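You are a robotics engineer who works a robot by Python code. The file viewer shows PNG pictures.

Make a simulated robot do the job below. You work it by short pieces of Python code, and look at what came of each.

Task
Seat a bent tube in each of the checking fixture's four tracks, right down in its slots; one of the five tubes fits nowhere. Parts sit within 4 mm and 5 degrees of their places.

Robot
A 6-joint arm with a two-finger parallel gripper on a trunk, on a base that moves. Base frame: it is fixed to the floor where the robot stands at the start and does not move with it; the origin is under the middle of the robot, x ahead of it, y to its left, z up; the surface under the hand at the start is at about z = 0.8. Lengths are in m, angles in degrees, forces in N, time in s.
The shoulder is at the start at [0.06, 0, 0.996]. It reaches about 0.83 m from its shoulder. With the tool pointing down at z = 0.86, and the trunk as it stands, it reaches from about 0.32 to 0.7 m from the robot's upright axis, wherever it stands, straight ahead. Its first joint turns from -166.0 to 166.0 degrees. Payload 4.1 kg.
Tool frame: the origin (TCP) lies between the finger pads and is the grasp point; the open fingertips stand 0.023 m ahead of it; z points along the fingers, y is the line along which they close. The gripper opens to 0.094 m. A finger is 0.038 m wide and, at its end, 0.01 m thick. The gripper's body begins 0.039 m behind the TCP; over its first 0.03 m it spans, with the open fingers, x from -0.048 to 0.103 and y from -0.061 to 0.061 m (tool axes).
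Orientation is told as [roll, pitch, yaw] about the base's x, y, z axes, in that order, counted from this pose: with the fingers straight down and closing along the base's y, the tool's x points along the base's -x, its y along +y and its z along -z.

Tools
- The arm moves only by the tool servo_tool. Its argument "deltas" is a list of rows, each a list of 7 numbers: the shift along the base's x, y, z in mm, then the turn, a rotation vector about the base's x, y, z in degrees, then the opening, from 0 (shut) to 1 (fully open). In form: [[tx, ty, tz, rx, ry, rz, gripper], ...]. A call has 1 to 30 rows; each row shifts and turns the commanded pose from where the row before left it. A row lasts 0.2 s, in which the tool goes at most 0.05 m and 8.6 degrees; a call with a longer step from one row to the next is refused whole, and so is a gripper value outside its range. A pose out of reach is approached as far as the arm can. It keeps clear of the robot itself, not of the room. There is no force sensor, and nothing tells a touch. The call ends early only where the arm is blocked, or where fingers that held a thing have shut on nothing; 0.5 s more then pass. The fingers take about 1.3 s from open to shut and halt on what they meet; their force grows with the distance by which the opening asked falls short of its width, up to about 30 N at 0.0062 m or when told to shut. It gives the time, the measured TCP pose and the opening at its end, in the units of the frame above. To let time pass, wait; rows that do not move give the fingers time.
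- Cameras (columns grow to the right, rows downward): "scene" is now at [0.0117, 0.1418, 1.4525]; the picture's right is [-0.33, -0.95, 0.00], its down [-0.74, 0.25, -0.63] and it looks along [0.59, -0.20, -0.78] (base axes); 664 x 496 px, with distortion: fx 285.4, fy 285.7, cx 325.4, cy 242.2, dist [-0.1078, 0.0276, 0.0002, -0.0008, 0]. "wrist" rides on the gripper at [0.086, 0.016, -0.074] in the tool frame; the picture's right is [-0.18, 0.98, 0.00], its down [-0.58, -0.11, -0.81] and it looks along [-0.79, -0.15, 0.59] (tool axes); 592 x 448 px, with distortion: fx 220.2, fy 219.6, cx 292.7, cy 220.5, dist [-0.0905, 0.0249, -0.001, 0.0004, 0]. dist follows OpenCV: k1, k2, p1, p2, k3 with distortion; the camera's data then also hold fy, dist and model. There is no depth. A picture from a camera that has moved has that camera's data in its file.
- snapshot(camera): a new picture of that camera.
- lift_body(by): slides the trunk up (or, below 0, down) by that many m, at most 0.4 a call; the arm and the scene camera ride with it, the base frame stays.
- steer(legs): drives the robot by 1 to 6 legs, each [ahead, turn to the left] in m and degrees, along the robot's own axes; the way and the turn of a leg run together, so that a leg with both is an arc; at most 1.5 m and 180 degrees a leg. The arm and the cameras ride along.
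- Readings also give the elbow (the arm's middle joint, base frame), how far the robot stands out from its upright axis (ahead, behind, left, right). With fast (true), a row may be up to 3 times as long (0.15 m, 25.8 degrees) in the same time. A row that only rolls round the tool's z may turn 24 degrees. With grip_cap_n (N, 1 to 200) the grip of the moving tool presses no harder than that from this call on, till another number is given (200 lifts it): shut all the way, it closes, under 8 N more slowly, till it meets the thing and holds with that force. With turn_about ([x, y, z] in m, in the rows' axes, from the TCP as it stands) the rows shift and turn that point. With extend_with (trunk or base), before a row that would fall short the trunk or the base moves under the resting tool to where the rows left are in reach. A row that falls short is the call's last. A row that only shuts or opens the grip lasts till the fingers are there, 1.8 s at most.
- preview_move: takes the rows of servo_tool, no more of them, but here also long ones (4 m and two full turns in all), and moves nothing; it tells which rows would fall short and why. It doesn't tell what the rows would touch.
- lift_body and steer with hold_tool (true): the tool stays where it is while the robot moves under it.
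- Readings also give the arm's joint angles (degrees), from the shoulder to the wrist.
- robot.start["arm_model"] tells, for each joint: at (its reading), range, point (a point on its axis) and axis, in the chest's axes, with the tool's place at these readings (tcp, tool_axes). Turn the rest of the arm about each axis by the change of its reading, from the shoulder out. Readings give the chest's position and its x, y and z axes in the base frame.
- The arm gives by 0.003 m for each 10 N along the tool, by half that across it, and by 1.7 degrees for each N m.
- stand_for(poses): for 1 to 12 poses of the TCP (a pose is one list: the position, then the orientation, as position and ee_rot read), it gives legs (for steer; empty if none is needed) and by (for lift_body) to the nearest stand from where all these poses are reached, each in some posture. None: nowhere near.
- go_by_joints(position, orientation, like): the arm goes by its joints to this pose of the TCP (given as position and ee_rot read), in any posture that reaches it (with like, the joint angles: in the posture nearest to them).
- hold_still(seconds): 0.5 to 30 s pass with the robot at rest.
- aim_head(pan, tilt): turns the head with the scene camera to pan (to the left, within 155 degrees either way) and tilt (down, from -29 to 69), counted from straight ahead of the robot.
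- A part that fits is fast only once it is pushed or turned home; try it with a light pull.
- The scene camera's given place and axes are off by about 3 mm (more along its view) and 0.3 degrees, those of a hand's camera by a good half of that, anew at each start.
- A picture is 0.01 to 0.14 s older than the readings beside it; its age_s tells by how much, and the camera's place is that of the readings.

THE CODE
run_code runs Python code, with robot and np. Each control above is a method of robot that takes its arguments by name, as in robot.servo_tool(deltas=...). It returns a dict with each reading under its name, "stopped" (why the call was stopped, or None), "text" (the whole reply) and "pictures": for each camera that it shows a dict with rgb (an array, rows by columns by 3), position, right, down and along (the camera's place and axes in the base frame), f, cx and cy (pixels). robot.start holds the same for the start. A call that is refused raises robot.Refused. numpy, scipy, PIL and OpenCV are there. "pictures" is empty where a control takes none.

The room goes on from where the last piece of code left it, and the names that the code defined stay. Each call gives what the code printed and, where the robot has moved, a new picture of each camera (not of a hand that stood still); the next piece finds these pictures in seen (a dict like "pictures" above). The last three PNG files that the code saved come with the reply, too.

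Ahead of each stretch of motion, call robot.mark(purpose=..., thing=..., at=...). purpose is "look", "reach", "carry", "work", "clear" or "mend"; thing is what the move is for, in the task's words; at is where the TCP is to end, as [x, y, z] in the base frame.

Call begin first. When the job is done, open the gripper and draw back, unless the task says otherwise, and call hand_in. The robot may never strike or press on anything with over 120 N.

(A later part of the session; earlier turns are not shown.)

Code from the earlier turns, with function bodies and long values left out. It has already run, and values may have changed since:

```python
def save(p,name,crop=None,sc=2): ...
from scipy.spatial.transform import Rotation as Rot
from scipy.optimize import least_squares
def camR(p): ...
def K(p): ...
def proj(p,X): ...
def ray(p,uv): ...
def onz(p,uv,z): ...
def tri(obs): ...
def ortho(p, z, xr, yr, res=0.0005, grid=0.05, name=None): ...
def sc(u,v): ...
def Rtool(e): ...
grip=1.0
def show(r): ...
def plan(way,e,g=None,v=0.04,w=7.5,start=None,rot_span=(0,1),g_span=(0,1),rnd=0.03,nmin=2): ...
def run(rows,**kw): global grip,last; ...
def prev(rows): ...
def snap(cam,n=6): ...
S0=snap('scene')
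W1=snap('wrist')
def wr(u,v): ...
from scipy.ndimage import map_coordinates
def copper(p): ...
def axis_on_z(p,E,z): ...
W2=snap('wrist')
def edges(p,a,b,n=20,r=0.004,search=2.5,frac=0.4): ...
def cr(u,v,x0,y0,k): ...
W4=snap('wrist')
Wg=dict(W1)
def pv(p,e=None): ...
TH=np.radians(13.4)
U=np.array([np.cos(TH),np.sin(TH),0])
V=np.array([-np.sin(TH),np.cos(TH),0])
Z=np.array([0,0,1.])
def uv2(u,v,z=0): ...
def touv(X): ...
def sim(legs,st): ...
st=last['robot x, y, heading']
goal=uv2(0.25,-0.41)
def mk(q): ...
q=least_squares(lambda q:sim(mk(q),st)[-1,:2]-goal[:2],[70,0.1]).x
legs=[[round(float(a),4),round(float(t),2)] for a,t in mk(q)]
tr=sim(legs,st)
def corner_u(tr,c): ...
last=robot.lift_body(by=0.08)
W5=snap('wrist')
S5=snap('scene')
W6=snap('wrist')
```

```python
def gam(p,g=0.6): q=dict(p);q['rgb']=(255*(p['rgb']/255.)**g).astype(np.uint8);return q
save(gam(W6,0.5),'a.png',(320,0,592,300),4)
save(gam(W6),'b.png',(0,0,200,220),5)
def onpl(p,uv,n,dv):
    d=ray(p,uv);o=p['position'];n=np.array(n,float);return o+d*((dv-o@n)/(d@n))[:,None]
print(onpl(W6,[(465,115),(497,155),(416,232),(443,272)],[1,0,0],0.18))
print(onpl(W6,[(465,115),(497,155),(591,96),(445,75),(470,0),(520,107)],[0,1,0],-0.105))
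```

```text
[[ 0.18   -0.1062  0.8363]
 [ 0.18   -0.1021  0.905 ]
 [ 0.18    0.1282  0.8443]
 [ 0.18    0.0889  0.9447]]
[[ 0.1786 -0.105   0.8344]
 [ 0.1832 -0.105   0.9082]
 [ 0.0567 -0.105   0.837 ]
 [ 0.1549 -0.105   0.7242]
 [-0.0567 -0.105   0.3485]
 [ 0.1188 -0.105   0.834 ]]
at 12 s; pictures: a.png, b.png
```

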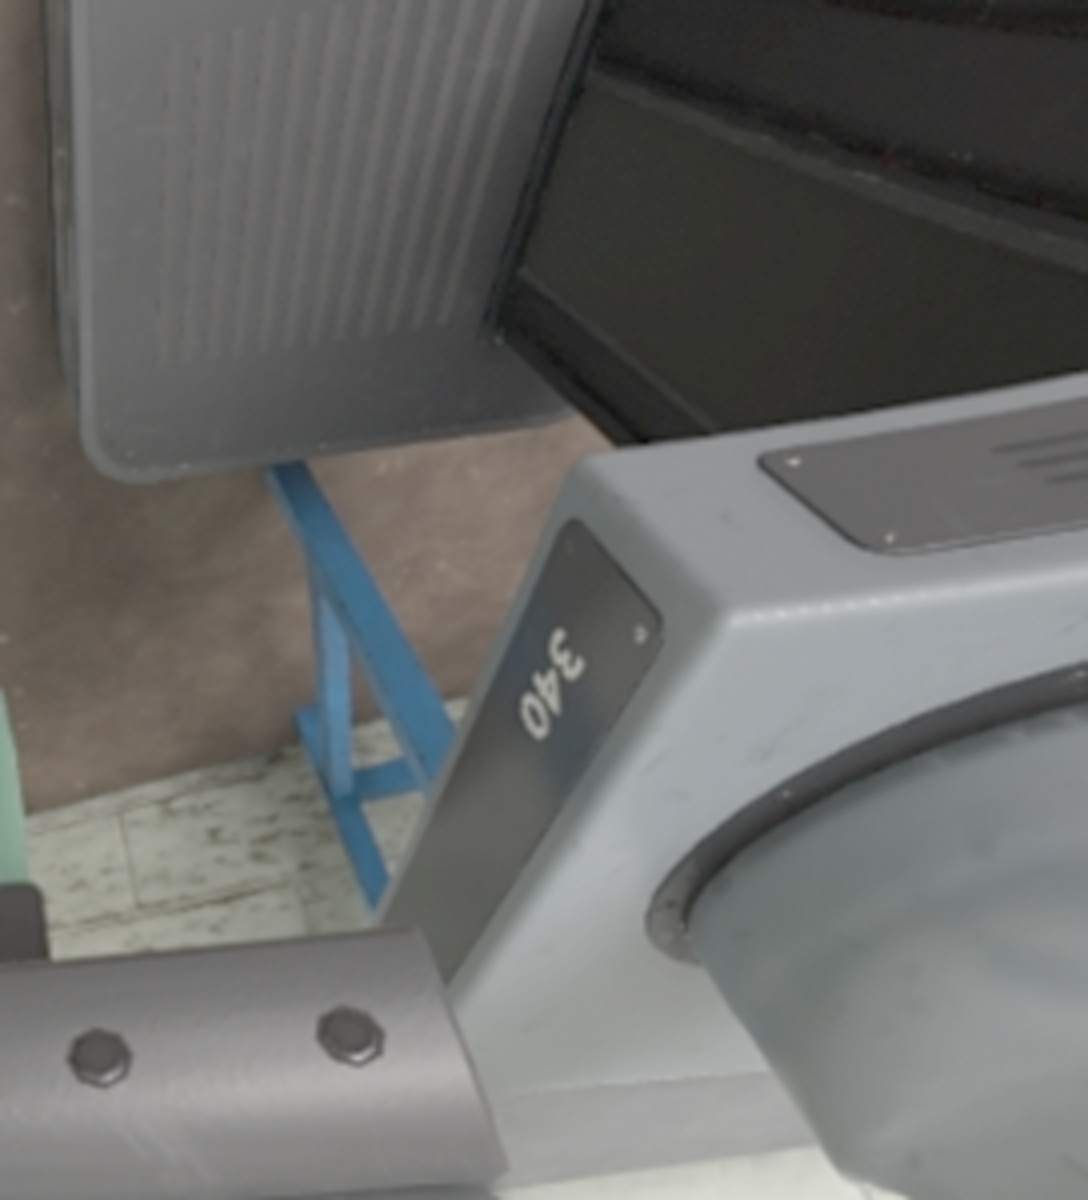

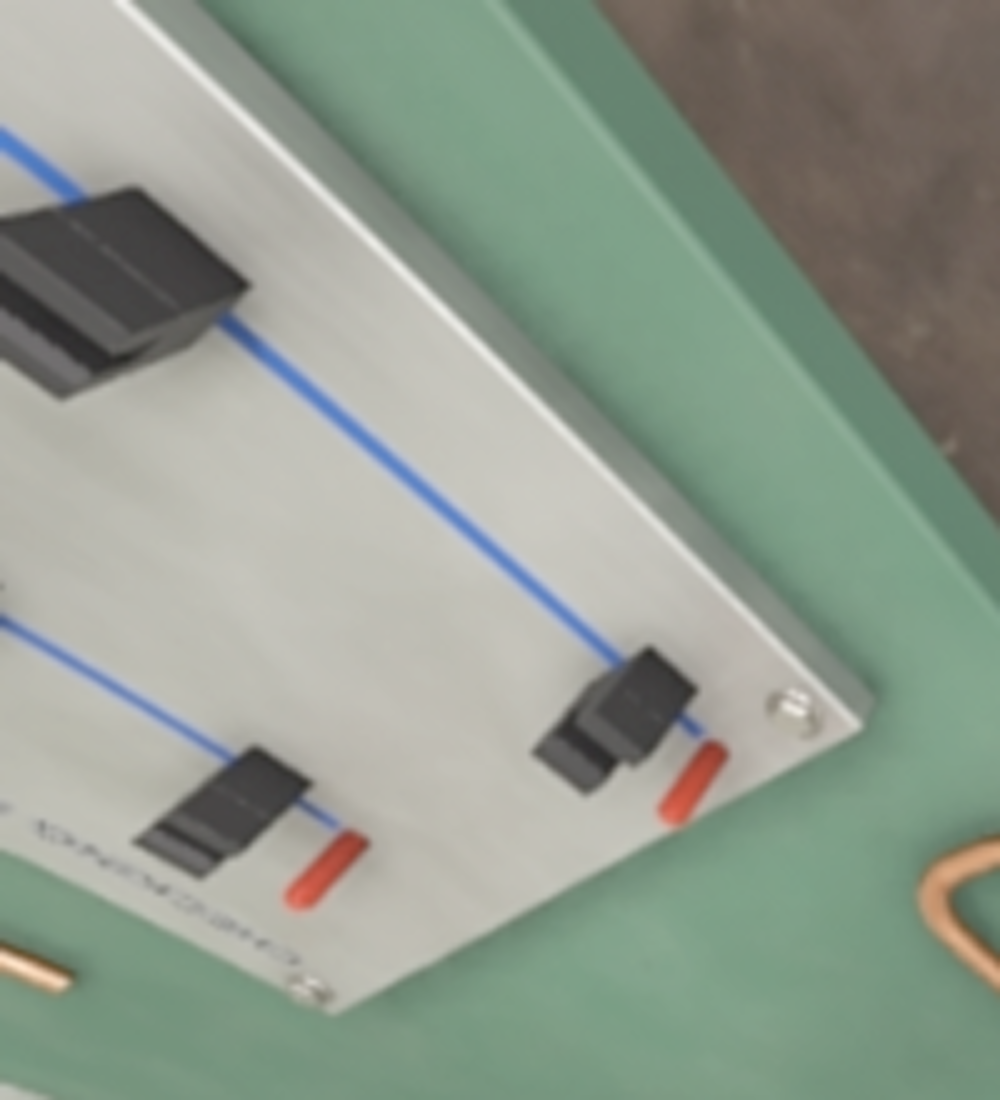

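```python
for z in (0.2,0.25,0.3): print(z,onz(W6,[cr(490,335,320,0,4),cr(595,5,320,0,4),cr(75,10,320,0,4),cr(80,420,320,0,4),cr(200,472,320,0,4),cr(45,100,320,0,4)],z)[:,:2].round(3).tolist())
st=last['robot x, y, heading'];goal=uv2(0.265,-0.41)
q=least_squares(lambda q:sim(mk(q),st)[-1,:2]-goal[:2],[70,0.1]).x;legs=[[round(float(a),4),round(float(t),2)] for a,t in mk(q)];print(legs,goal)
robot.mark(purpose='carry',thing='bent tube (near L)',at=[0.681,-0.44,0.85])
last=robot.steer(legs=legs);print(last['text'])
W7=snap('wrist');S7=snap('scene')
save(gam(W7),'a.png',(0,0,480,300),3.2)
```

```text
0.2 [[-0.139, 0.153], [-0.137, -0.073], [0.24, -0.136], [0.245, 0.176], [0.123, 0.251], [0.265, -0.086]]
0.25 [[-0.111, 0.129], [-0.109, -0.083], [0.247, -0.143], [0.251, 0.151], [0.136, 0.222], [0.27, -0.096]]
0.3 [[-0.083, 0.106], [-0.081, -0.094], [0.253, -0.15], [0.258, 0.126], [0.149, 0.193], [0.275, -0.106]]
[[0.1888, -77.26], [0.1075, 0.0], [0.2535, 90.76]] [ 0.3528 -0.3374  0.    ]
time: 20.2
position: [0.7528, -0.4091, 1.0009]
ee_rot: [-0.1, 0.4, 104.3]
width: 0.0083
joint angles: [29.0, 8.3, 0.0, 124.4, -0.3, 47.1, -118.9]
elbow: [0.488, -0.338, 1.3781]
trunk travel left (down, up): [-0.506, 0.084]
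robot x, y, heading: [0.3495, -0.3334, 14.0]
stands out: [0.424, 0.261, 0.272, 0.288]
chest position: [0.353, -0.334, 1.0756]
chest axes: [[0.9696, 0.2446, 0.0002], [-0.2446, 0.9696, 0.0001], [-0.0002, -0.0001, 1.0]]
head pan, tilt: [-19.0, 51.2]
cut short: leg 3
at 20 s; pictures: scene, wrist, a.png
```

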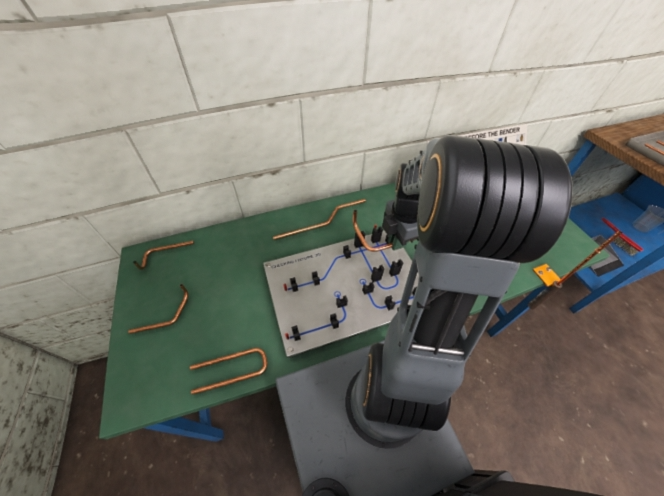

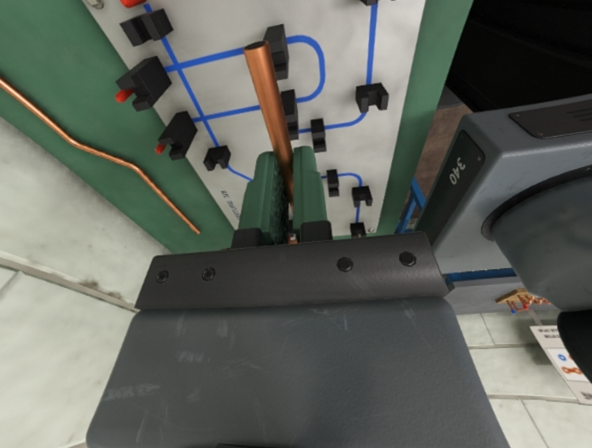

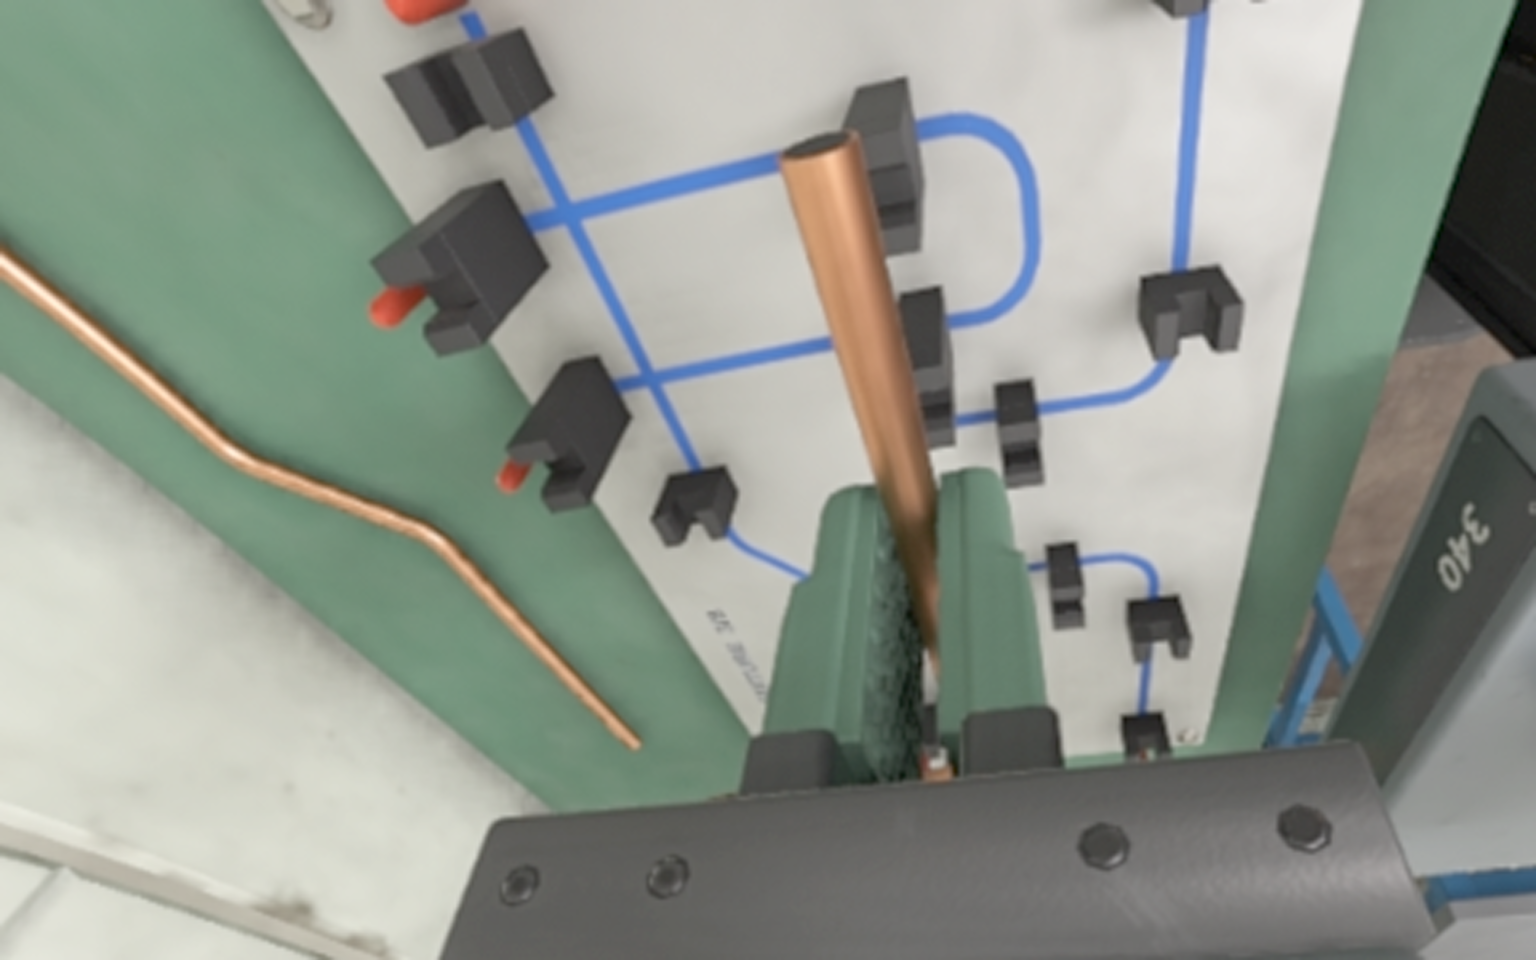

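```python
print(last['stopped'])
def orthouv(p,z,ur,vr,res=0.0003,grid=0.02,name=None):
    q=dict(p)
    for k in ('position','right','down','along'): q[k]=touv(p[k])
    return ortho(q,z,ur,vr,res,grid,name)
orthouv(gam(W7),0.81,(0.48,1.02),(-0.7,-0.25),0.0004,name='a.png');
orthouv(gam(S7),0.81,(0.48,1.02),(-0.7,-0.2),0.0004,name='b.png');
orthouv(gam(W6),0.81,(0.45,0.85),(-0.5,-0.2),0.0004,name='c.png');
```

```text
None
at 20 s; pictures: a.png, b.png, c.png
```

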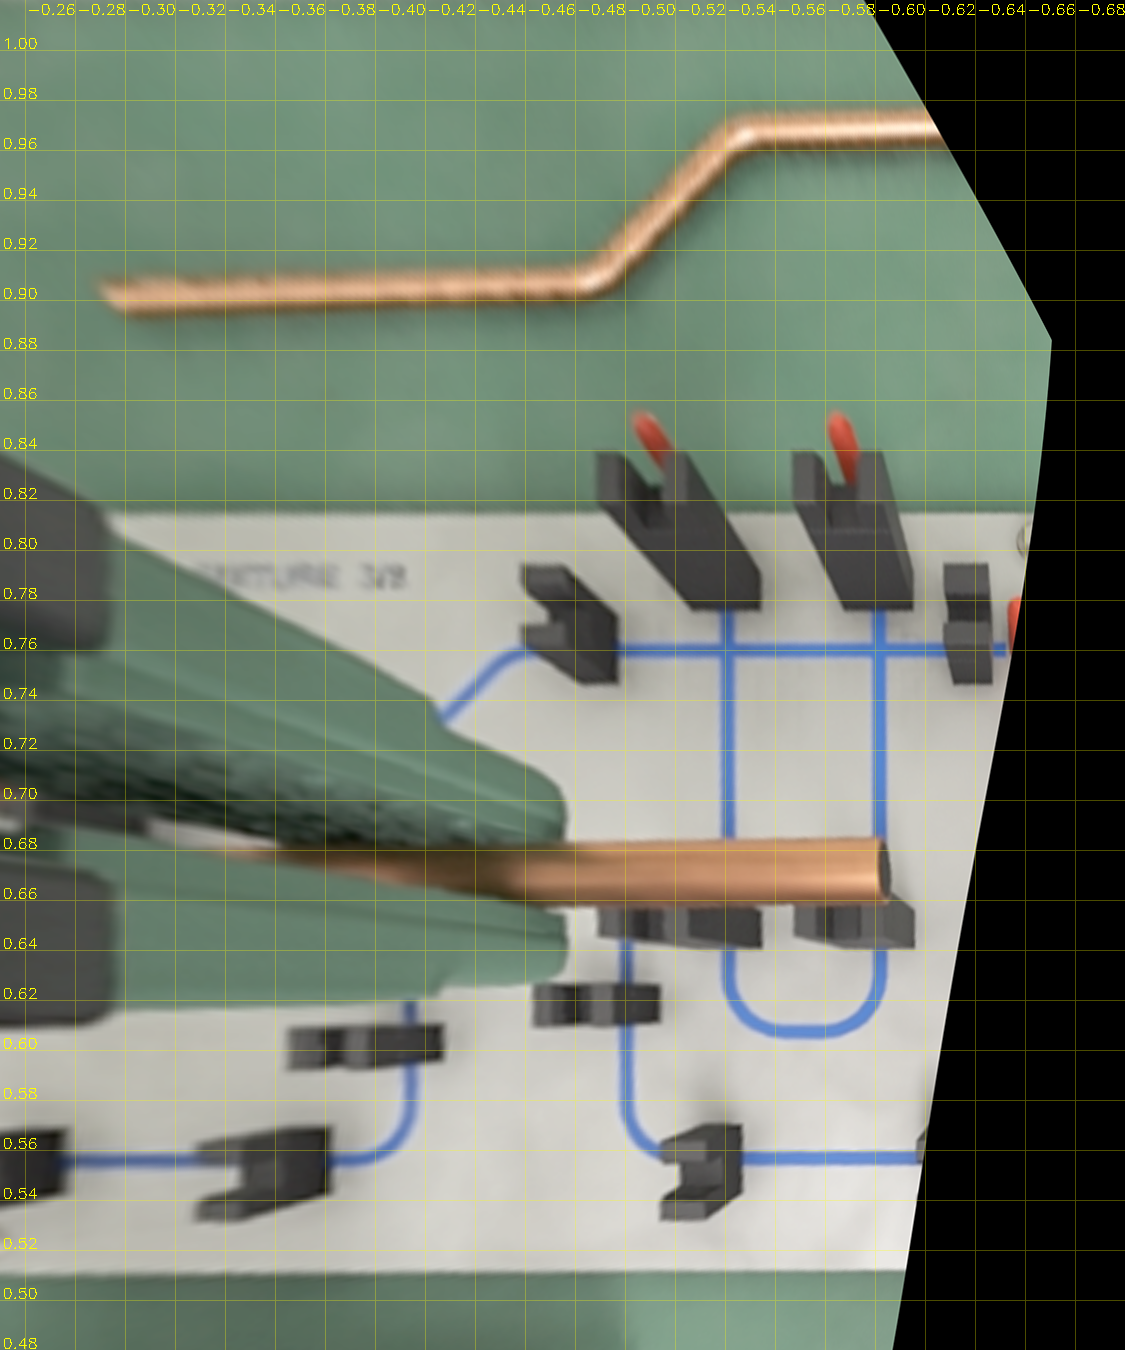

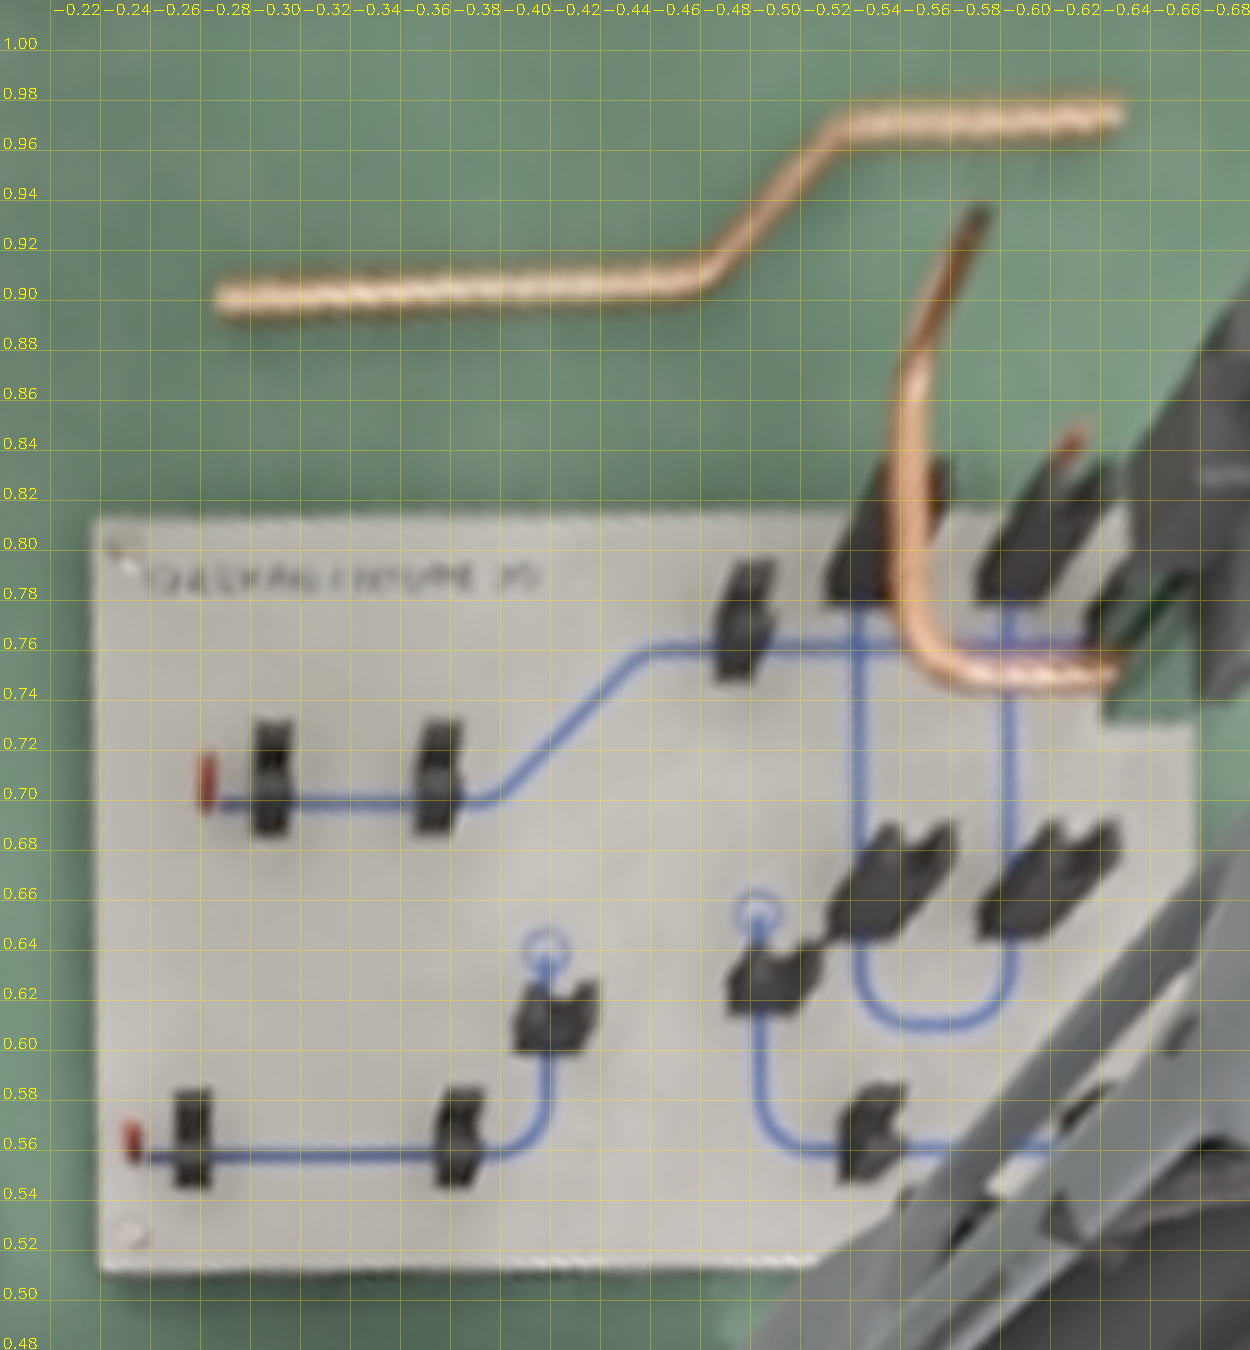

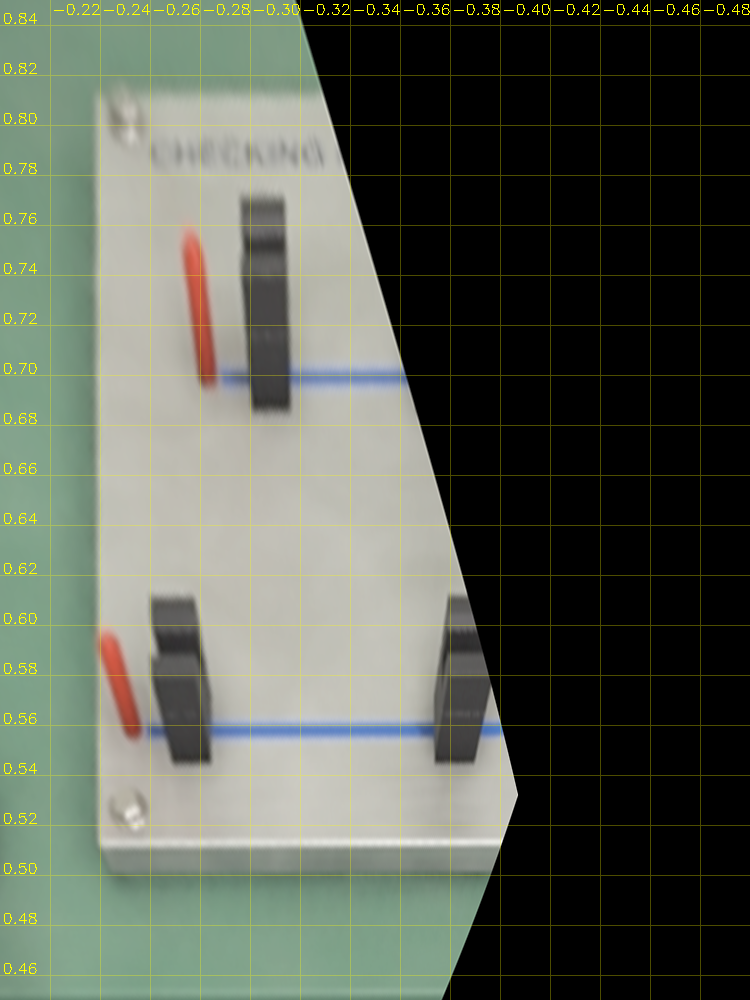

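```python
t=uv2(0.559,-0.583,0.905)
rows=plan([t],[0,0,103.5],v=0.035);prev(rows)
robot.mark(purpose='carry',thing='bent tube (near L)',at=list(uv2(0.559,-0.583,0.853)))
run(rows)
W8=snap('wrist');S8=snap('scene')
save(gam(W8),'a.png',(0,0,480,300),3.2)
orthouv(gam(W8),0.812,(0.5,0.8),(-0.68,-0.42),0.00025,grid=0.01,name='b.png');
print(touv(last['position']))
```

```text
6 every row is in reach
{'time': 22.1, 'position': [0.6815, -0.4365, 0.9052], 'ee_rot': [-0.1, -0.2, 103.9], 'width': 0.0083, 'joint angles': [38.0, 14.7, 0.0, 139.3, 0.4, 26.0, -128.0], 'robot x, y, heading': [0.3495, -0.3334, 14.0], 'chest position': [0.353, -0.3339, 1.0756], 'stopped': None}
[ 0.5618 -0.5826  0.9052]
at 22 s; pictures: scene, wrist, a.png, b.png
```

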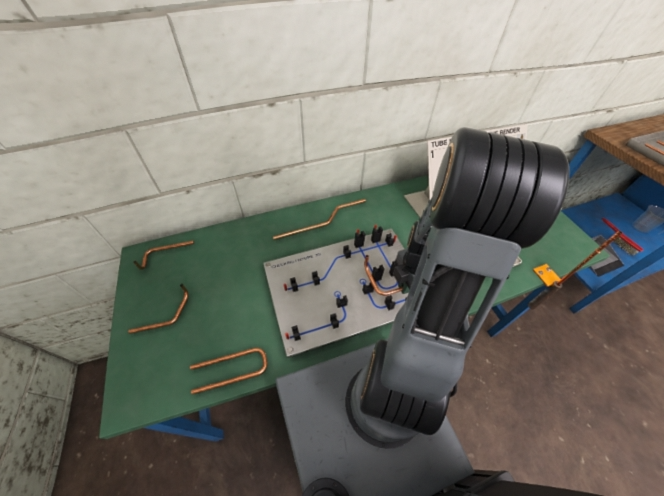

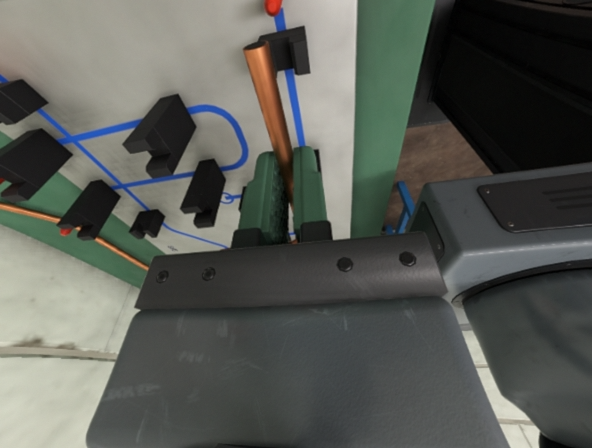

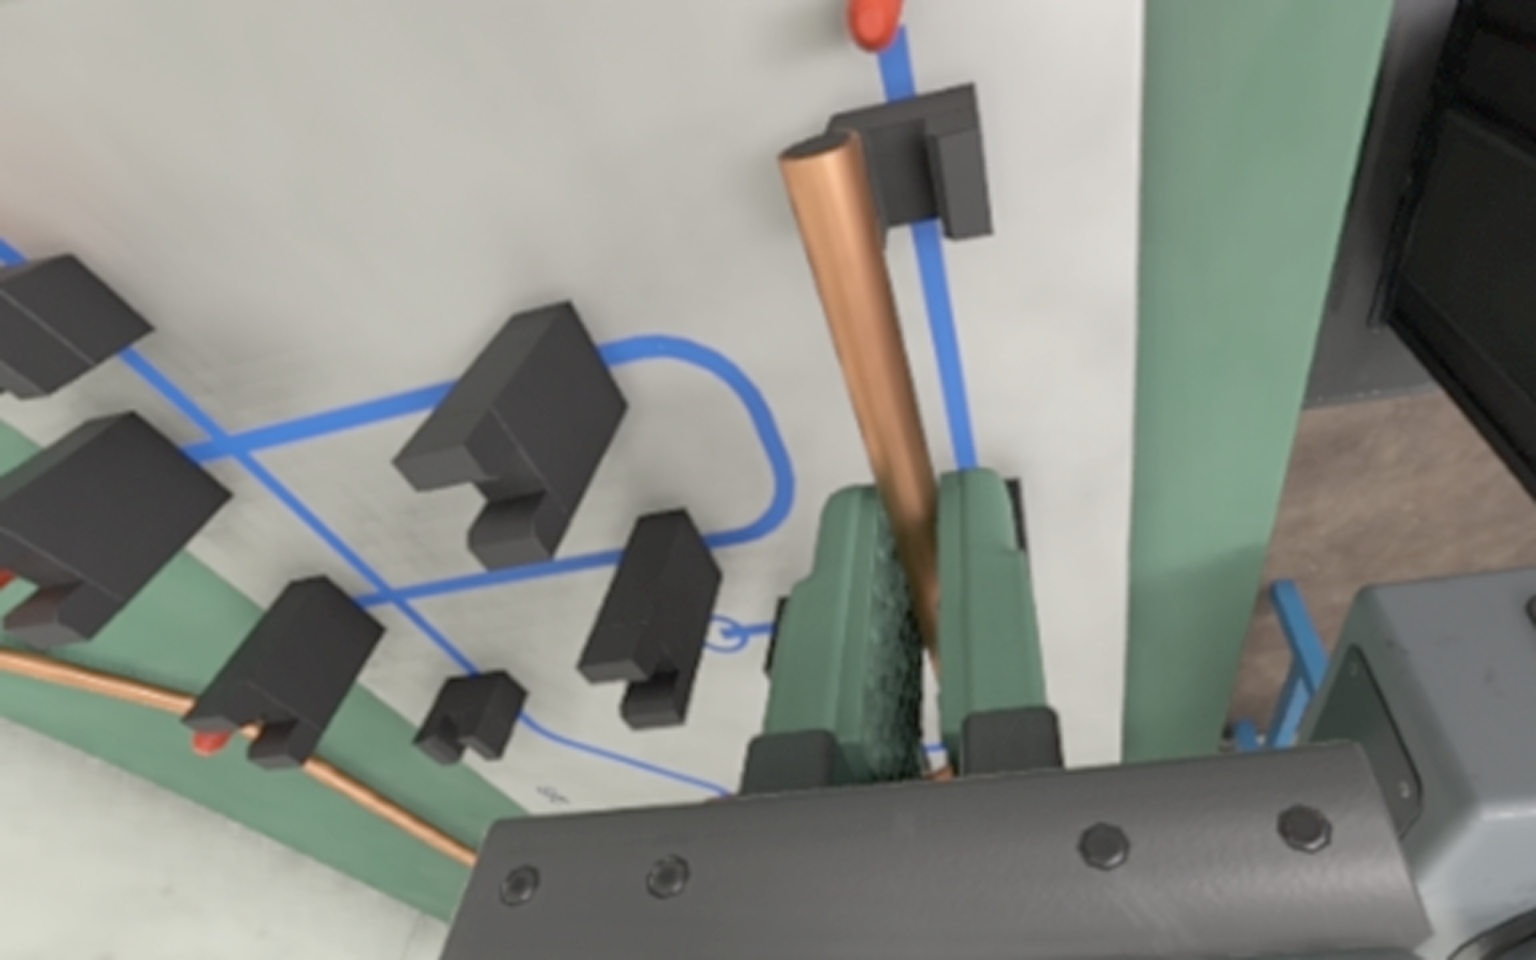

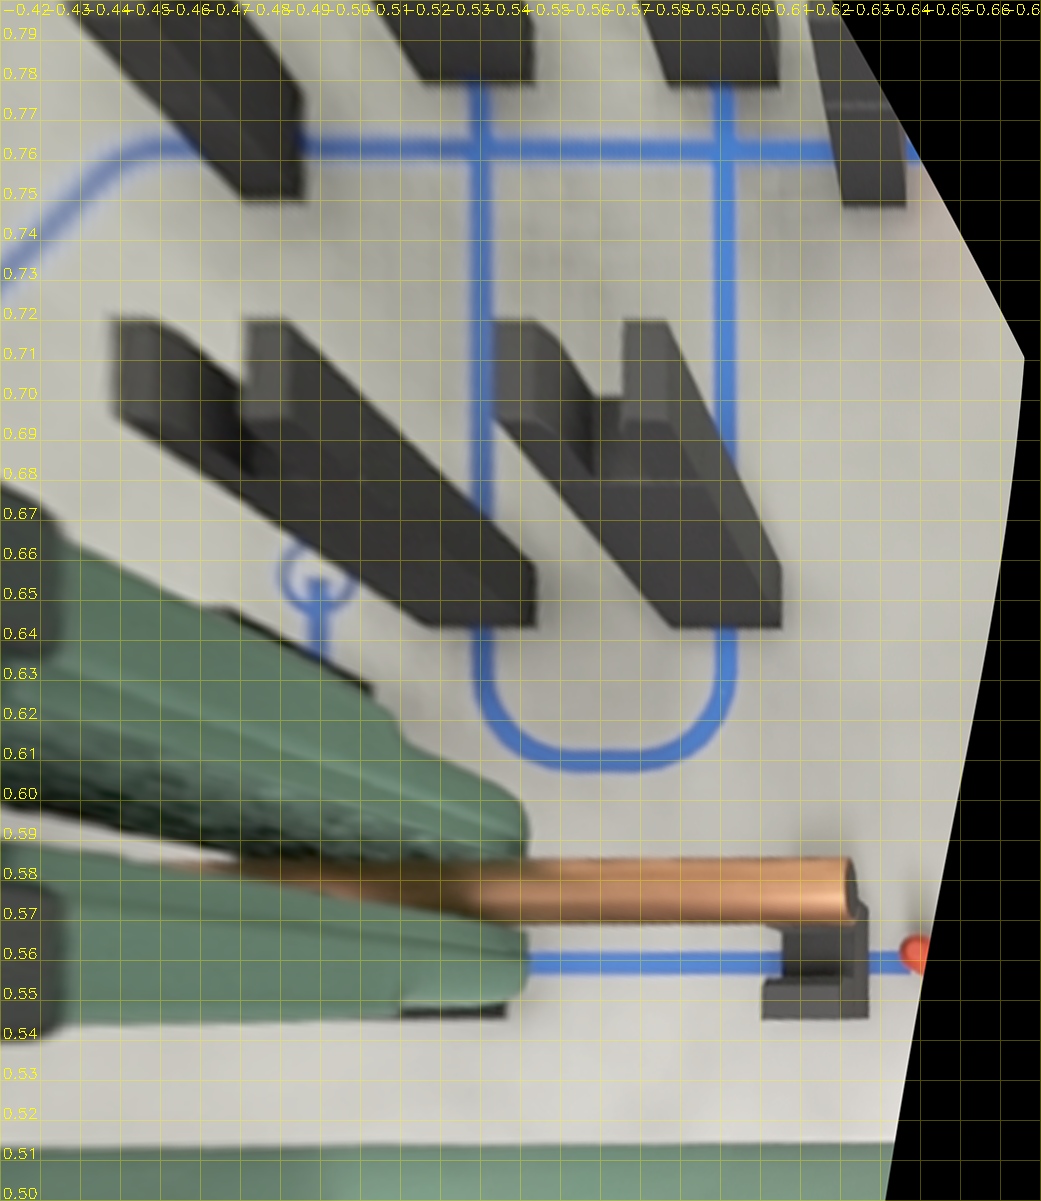

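```python
def blue_line(p,a,b,z=0.812,n=25,half=0.008):
    # a,b in (u,v); returns fitted centre points
    im=p['rgb'].astype(float);F=im[...,2]-im[...,0]
    a=np.array(a);b=np.array(b);d=(b-a)/np.linalg.norm(b-a);nn=np.array([-d[1],d[0]]);out=[]
    ss=np.linspace(-half,half,161)
    for t in np.linspace(0,1,n):
        q=a+(b-a)*t+ss[:,None]*nn;uv=proj(p,q[:,:1]*U+q[:,1:]*V+Z*z)
        if uv.min()<1 or uv[:,0].max()>F.shape[1]-2 or uv[:,1].max()>F.shape[0]-2: continue
        f=map_coordinates(F,[uv[:,1],uv[:,0]],order=1)
        if f.max()<40: continue
        w=np.clip(f-f.max()*0.35,0,None)
        if w[0]>0 or w[-1]>0: continue
        out.append(a+(b-a)*t+nn*(w@ss)/w.sum())
    X=np.array(out)
    if len(X)<3: return None
    c=X.mean(0);dd=np.linalg.svd(X-c)[2][0];dd*=np.sign(dd@d)
    return c,round(float(np.degrees(np.arctan2(dd[1],dd[0]))),2),len(X)
def toolpt(p,x): return p['tcp']+Rtool(p['rot'])@np.array(x)
def intool(p,X): return (np.asarray(X)-p['tcp'])@Rtool(p['rot'])
def held(p,x0=0.058,x1=0.025,dz=0.0183,search=2.0):
    a=toolpt(p,[x0,0,dz]);b=toolpt(p,[x1,0,dz]);E=edges(p,a,b,r=0.0048,search=search,frac=0.3)
    c,d,yw,dia,sd=axis_on_z(p,E,(a[2]+b[2])/2)
    return touv(c),round(yw-13.4,2),round(dia*1000,2),intool(p,c)
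print('held',held(W8),held(W4))
endpx=cr(1036-770,160,180,0,3.5);print(endpx)
for p in (W8,):
    e=onz(p,[endpx],p['tcp'][2]-0.0183)[0];print('end',touv(e),intool(p,e))
for z in (0.810,0.812,0.814):
  for p in (W7,W8):
    print(z,blue_line(p,(0.559,-0.612),(0.559,-0.555),z),blue_line(p,(0.761,-0.62),(0.761,-0.5),z),blue_line(p,(0.725,-0.601),(0.75,-0.601),z),blue_line(p,(0.725,-0.54),(0.75,-0.54),z),blue_line(p,(0.585,-0.5),(0.645,-0.5),z))
print('line end',touv(onz(W8,[cr(905,27,0,0,3.2)],0.812)),'pin',touv(onz(W8,[cr(872,50,0,0,3.2)],0.846)))
# tube length from the pictures before the grasp
for p,px in ((W1,wr(694,20)),(W2,cr(483,96,150,0,4))):
    z=0.8048
    c,d,*_=axis_on_z(p,edges(p,[0.496,0.156,z],[0.463,0.266,z]),z);c2=axis_on_z(p,edges(p,[0.478,0.297,z],[0.488,0.30,z],search=4),z)[0]
    print('len',(c2-onz(p,[px],z)[0])@d)
print('post top',tri([(W7,cr(920,250,0,0,3.2)),(W8,cr(553,559,0,0,3.2))]))
for px in [(978,122),(992,232)]: print(touv(onpl(W8,[cr(*px,0,0,3.2)],V,-0.637 if px[1]<200 else -0.621)))
print('slot floor',touv(onpl(W8,[cr(900,124,0,0,3.2)],V,-0.637)),touv(onpl(W8,[cr(910,222,0,0,3.2)],V,-0.621)),touv(onpl(W8,[cr(530,470,0,0,3.2),cr(553,559,0,0,3.2)],U,0.643)))
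print(touv(onpl(W7,[cr(1190,291,0,0,3.2),cr(1242,304,0,0,3.2)],V,-0.547)))
```

```text
held (array([ 0.5635, -0.6239,  0.8868]), np.float64(90.14), np.float64(9.57), array([ 0.0414, -0.0013,  0.0183])) (array([0.518 , 0.0551, 0.8047]), np.float64(92.52), np.float64(9.14), array([ 0.0413, -0.002 ,  0.0183]))
[255.6429  45.3571]
end [ 0.5631 -0.649   0.8869] [ 0.0665 -0.0007  0.0181]
0.81 (array([ 0.5569, -0.5835]), 90.19, 25) (array([ 0.76  , -0.5591]), 90.12, 23) (array([ 0.7375, -0.6015]), 0.3, 25) (array([ 0.7375, -0.5409]), 0.13, 25) (array([ 0.6112, -0.5004]), 0.2, 17)
0.81 (array([ 0.5594, -0.5835]), 90.1, 25) (array([ 0.765 , -0.5892]), 89.62, 12) (array([ 0.7375, -0.6002]), 0.23, 25) (array([ 0.7375, -0.5387]), 0.35, 25) (array([ 0.6412, -0.4976]), 5.64, 4)
0.812 (array([ 0.5574, -0.5835]), 90.19, 25) (array([ 0.759 , -0.5576]), 90.09, 21) (array([ 0.7375, -0.602 ]), 0.3, 25) (array([ 0.7375, -0.5418]), 0.13, 25) (array([ 0.6112, -0.5016]), 0.21, 17)
0.812 (array([ 0.5593, -0.5835]), 90.1, 25) (array([ 0.7626, -0.5591]), 89.6, 23) (array([ 0.7375, -0.6011]), 0.22, 25) (array([ 0.7375, -0.5402]), 0.32, 25) (array([ 0.6412, -0.4995]), 3.52, 4)
0.814 (array([ 0.5579, -0.5835]), 90.19, 25) (array([ 0.758 , -0.5576]), 90.07, 21) (array([ 0.7375, -0.6024]), 0.3, 25) (array([ 0.7375, -0.5427]), 0.13, 25) (array([ 0.6112, -0.5028]), 0.22, 17)
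0.814 (array([ 0.5591, -0.5835]), 90.1, 25) (array([ 0.7601, -0.5591]), 89.54, 23) (array([ 0.7375, -0.6019]), 0.22, 25) (array([ 0.7375, -0.5417]), 0.31, 25) (array([ 0.6412, -0.5014]), 2.7, 4)
line end [[ 0.5564 -0.6472  0.812 ]] pin [[ 0.5596 -0.65    0.846 ]]
len 0.14477825577419925
len 0.14665837811729118
post top (array([ 0.7596, -0.4251,  0.8733]), [array([-0.03, -0.05]), array([0.06, 0.05])])
[[ 0.5456 -0.637   0.839 ]]
[[ 0.5454 -0.621   0.8415]]
slot floor [[ 0.5589 -0.637   0.8299]] [[ 0.5605 -0.621   0.8287]] [[ 0.643  -0.6019  0.8593]
 [ 0.643  -0.5874  0.8704]]
[[ 0.5569 -0.547   0.8277]
 [ 0.5436 -0.547   0.842 ]]
at 22 s; pictures: none, as the robot has not moved
```

```python
def rel(du,dv,z): t=np.array(last['position'])+U*du+V*dv;t[2]=z;return t
run(plan([rel(-0.0041,0.0022,0.870)],[0,-0.1,103.9],v=0.015))
W9=snap('wrist');S9=snap('scene')
save(gam(W9),'a.png',(120,0,420,260),4.5)
p=W9
print(touv(p['tcp']),'held',held(p));print('end',touv(onz(p,[endpx],p['tcp'][2]-0.0183)[0]))
z=0.813;print(blue_line(p,(0.559,-0.612),(0.559,-0.58),z),blue_line(p,(0.72,-0.601),(0.75,-0.601),z),blue_line(p,(0.635,-0.601),(0.641,-0.601),z),blue_line(p,(0.635,-0.541),(0.641,-0.541),z))
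orthouv(gam(p,0.5),0.841,(0.53,0.6),(-0.67,-0.58),0.0001,grid=0.01,name='b.png');
save(S9,'c.png',(340,235,420,320),11)
```

```text
{'time': 23.3, 'position': [0.6748, -0.4376, 0.8694], 'ee_rot': [-0.1, -0.2, 103.9], 'width': 0.0083, 'joint angles': [38.6, 21.1, 0.0, 140.1, 0.6, 18.8, -128.8], 'robot x, y, heading': [0.3495, -0.3334, 14.0], 'chest position': [0.353, -0.3339, 1.0756], 'stopped': None}
[ 0.555  -0.5821  0.8694] held (array([ 0.5567, -0.6234,  0.851 ]), np.float64(89.97), np.float64(9.37), array([ 0.0414, -0.0013,  0.0183]))
end [ 0.5563 -0.6473  0.8511]
(array([ 0.5556, -0.5933]), 90.52, 21) (array([ 0.735, -0.601]), 0.11, 25) (array([ 0.638 , -0.6012]), 1.58, 25) (array([ 0.6374, -0.5406]), 1.78, 20)
at 23 s; pictures: scene, wrist, a.png, b.png, c.png
```

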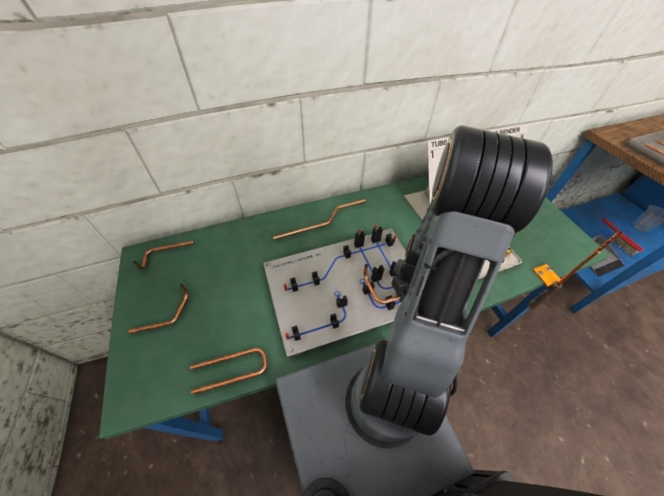

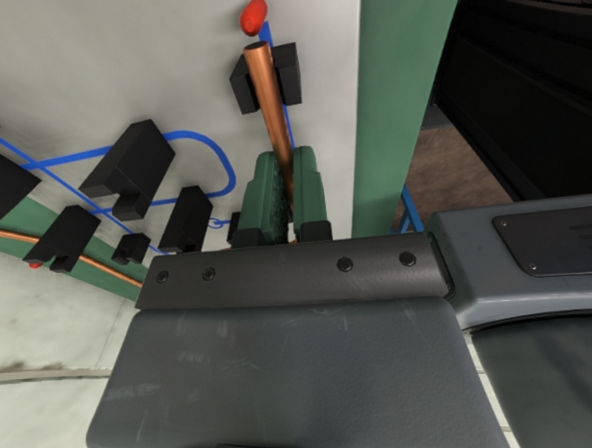

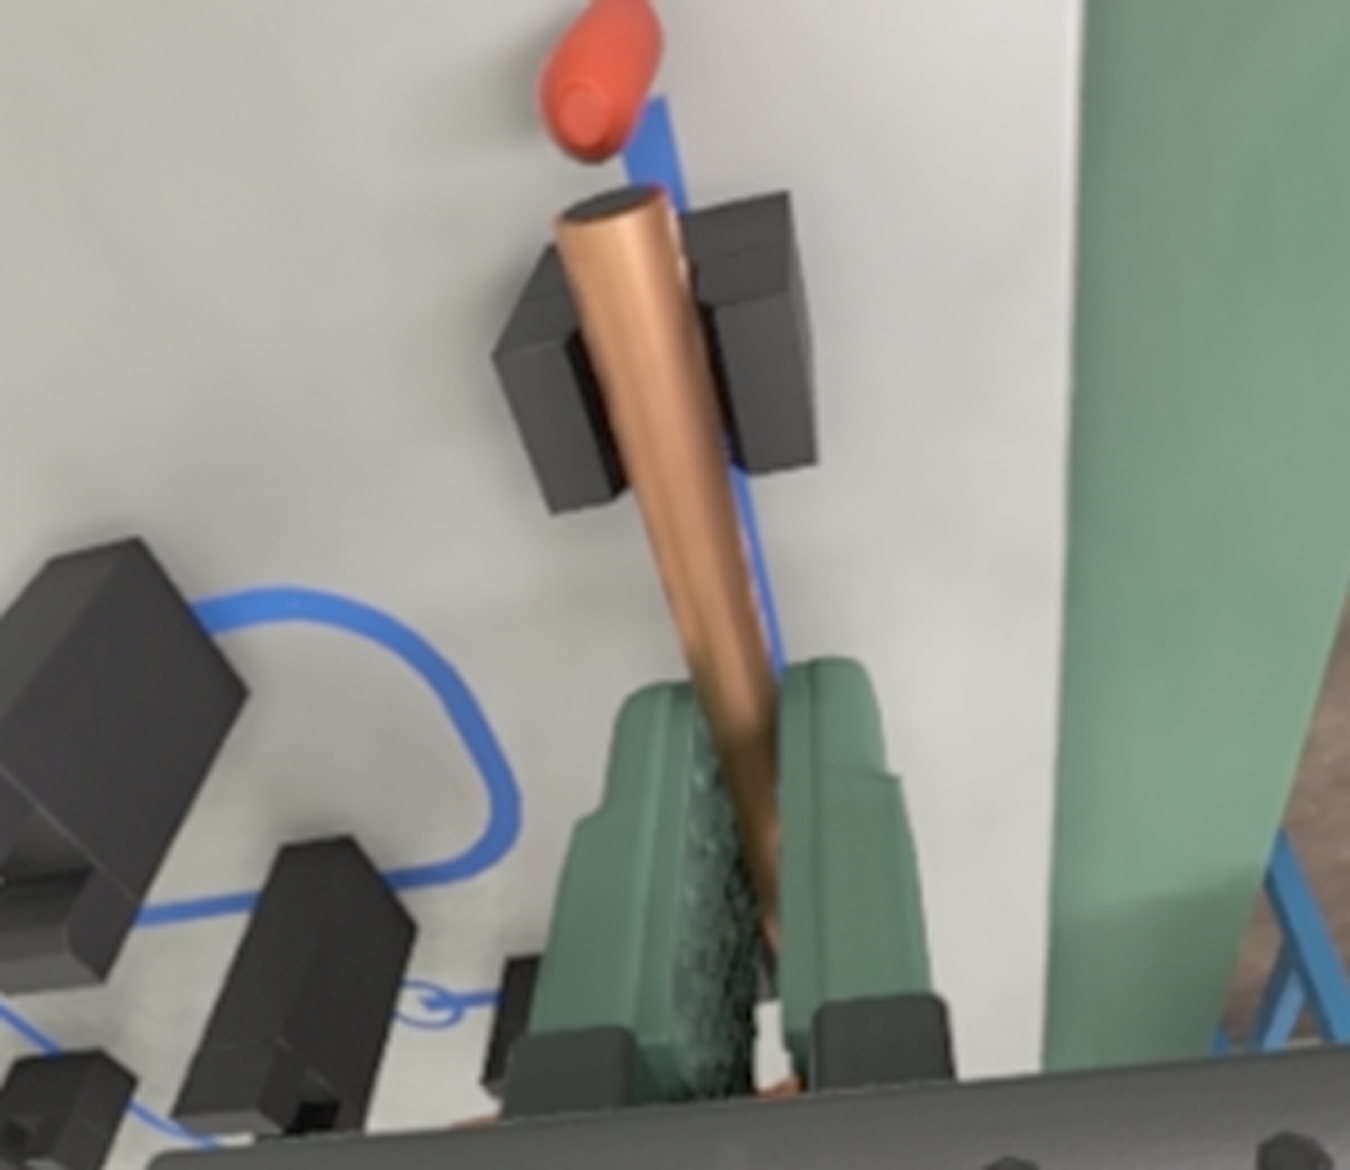

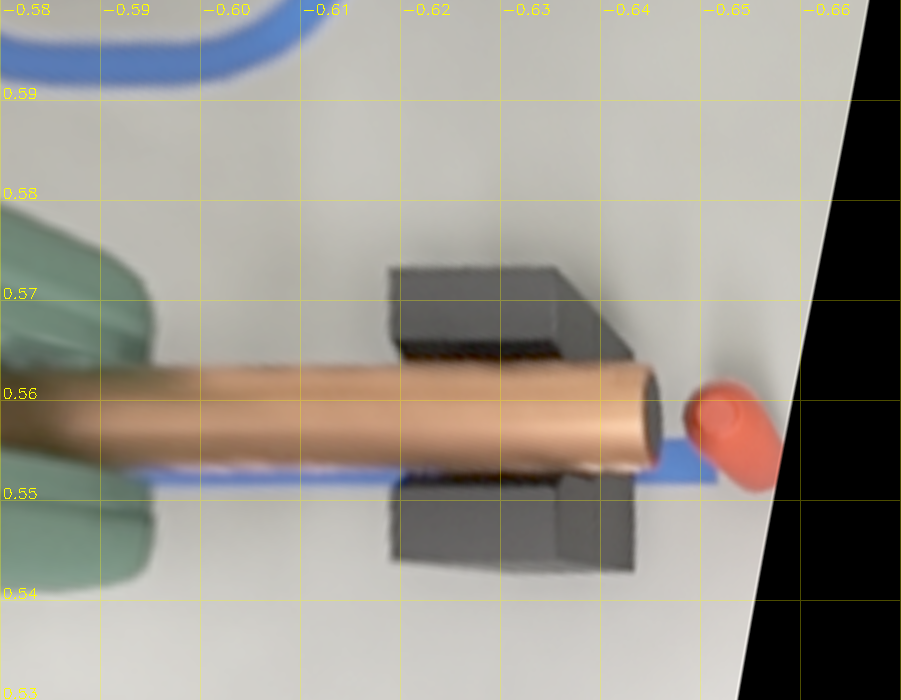

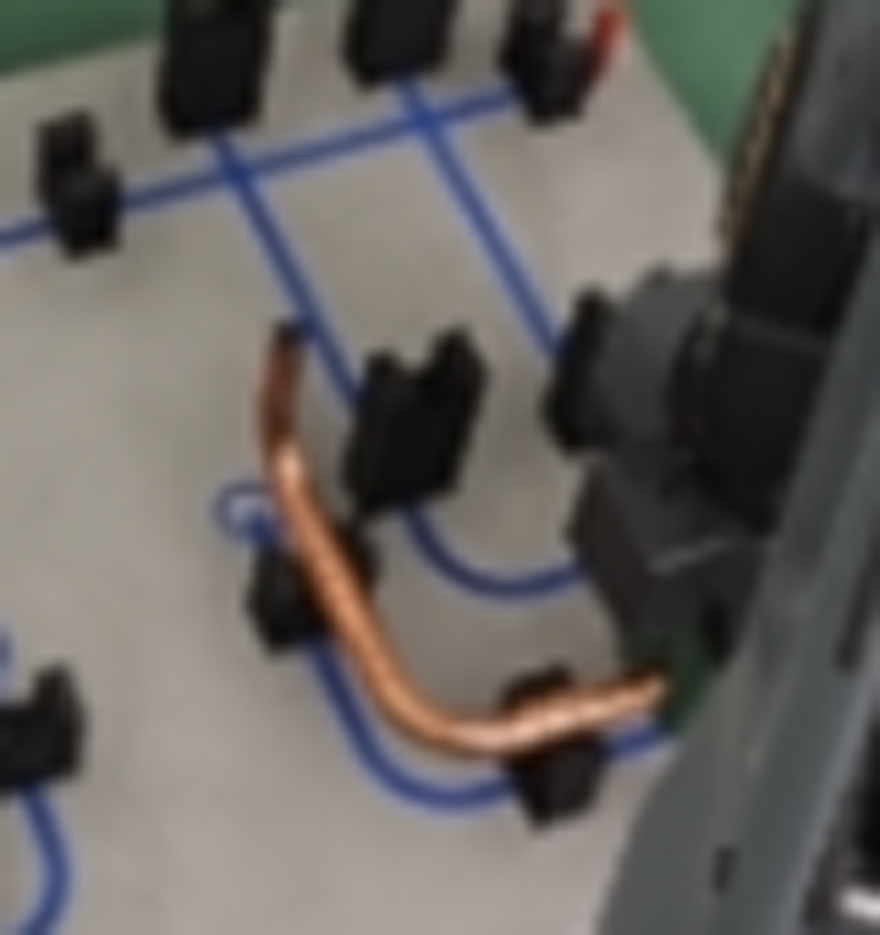

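```python
def step(du,dv,dz,n=2,rz=0,g=None,rot=(0,0)):
    d=(U*du+V*dv+Z*dz)/n
    return [[*d,rot[0]/n,rot[1]/n,rz/n,grip if g is None else g] for i in range(n)]
run(step(1.7,0.7,-5))
W10=snap('wrist');p=W10
print(touv(p['tcp']),'held',held(p));print('end',touv(onz(p,[endpx],p['tcp'][2]-0.0183)[0]))
orthouv(gam(p,0.5),0.842,(0.53,0.6),(-0.67,-0.58),0.0001,grid=0.01,name='b.png');
```

```text
{'time': 24.2, 'position': [0.6754, -0.4356, 0.8641], 'ee_rot': [-0.2, -0.3, 103.8], 'width': 0.0083, 'joint angles': [38.3, 22.3, 0.0, 139.9, 1.1, 17.8, -128.8], 'robot x, y, heading': [0.3495, -0.3334, 14.0], 'chest position': [0.3531, -0.334, 1.0757], 'stopped': None}
[ 0.5561 -0.5803  0.8641] held (array([ 0.5588, -0.6215,  0.8456]), np.float64(90.05), np.float64(9.43), array([ 0.0413, -0.0024,  0.0183]))
end [ 0.5583 -0.6476  0.8458]
at 24 s; pictures: scene, wrist, b.png
```

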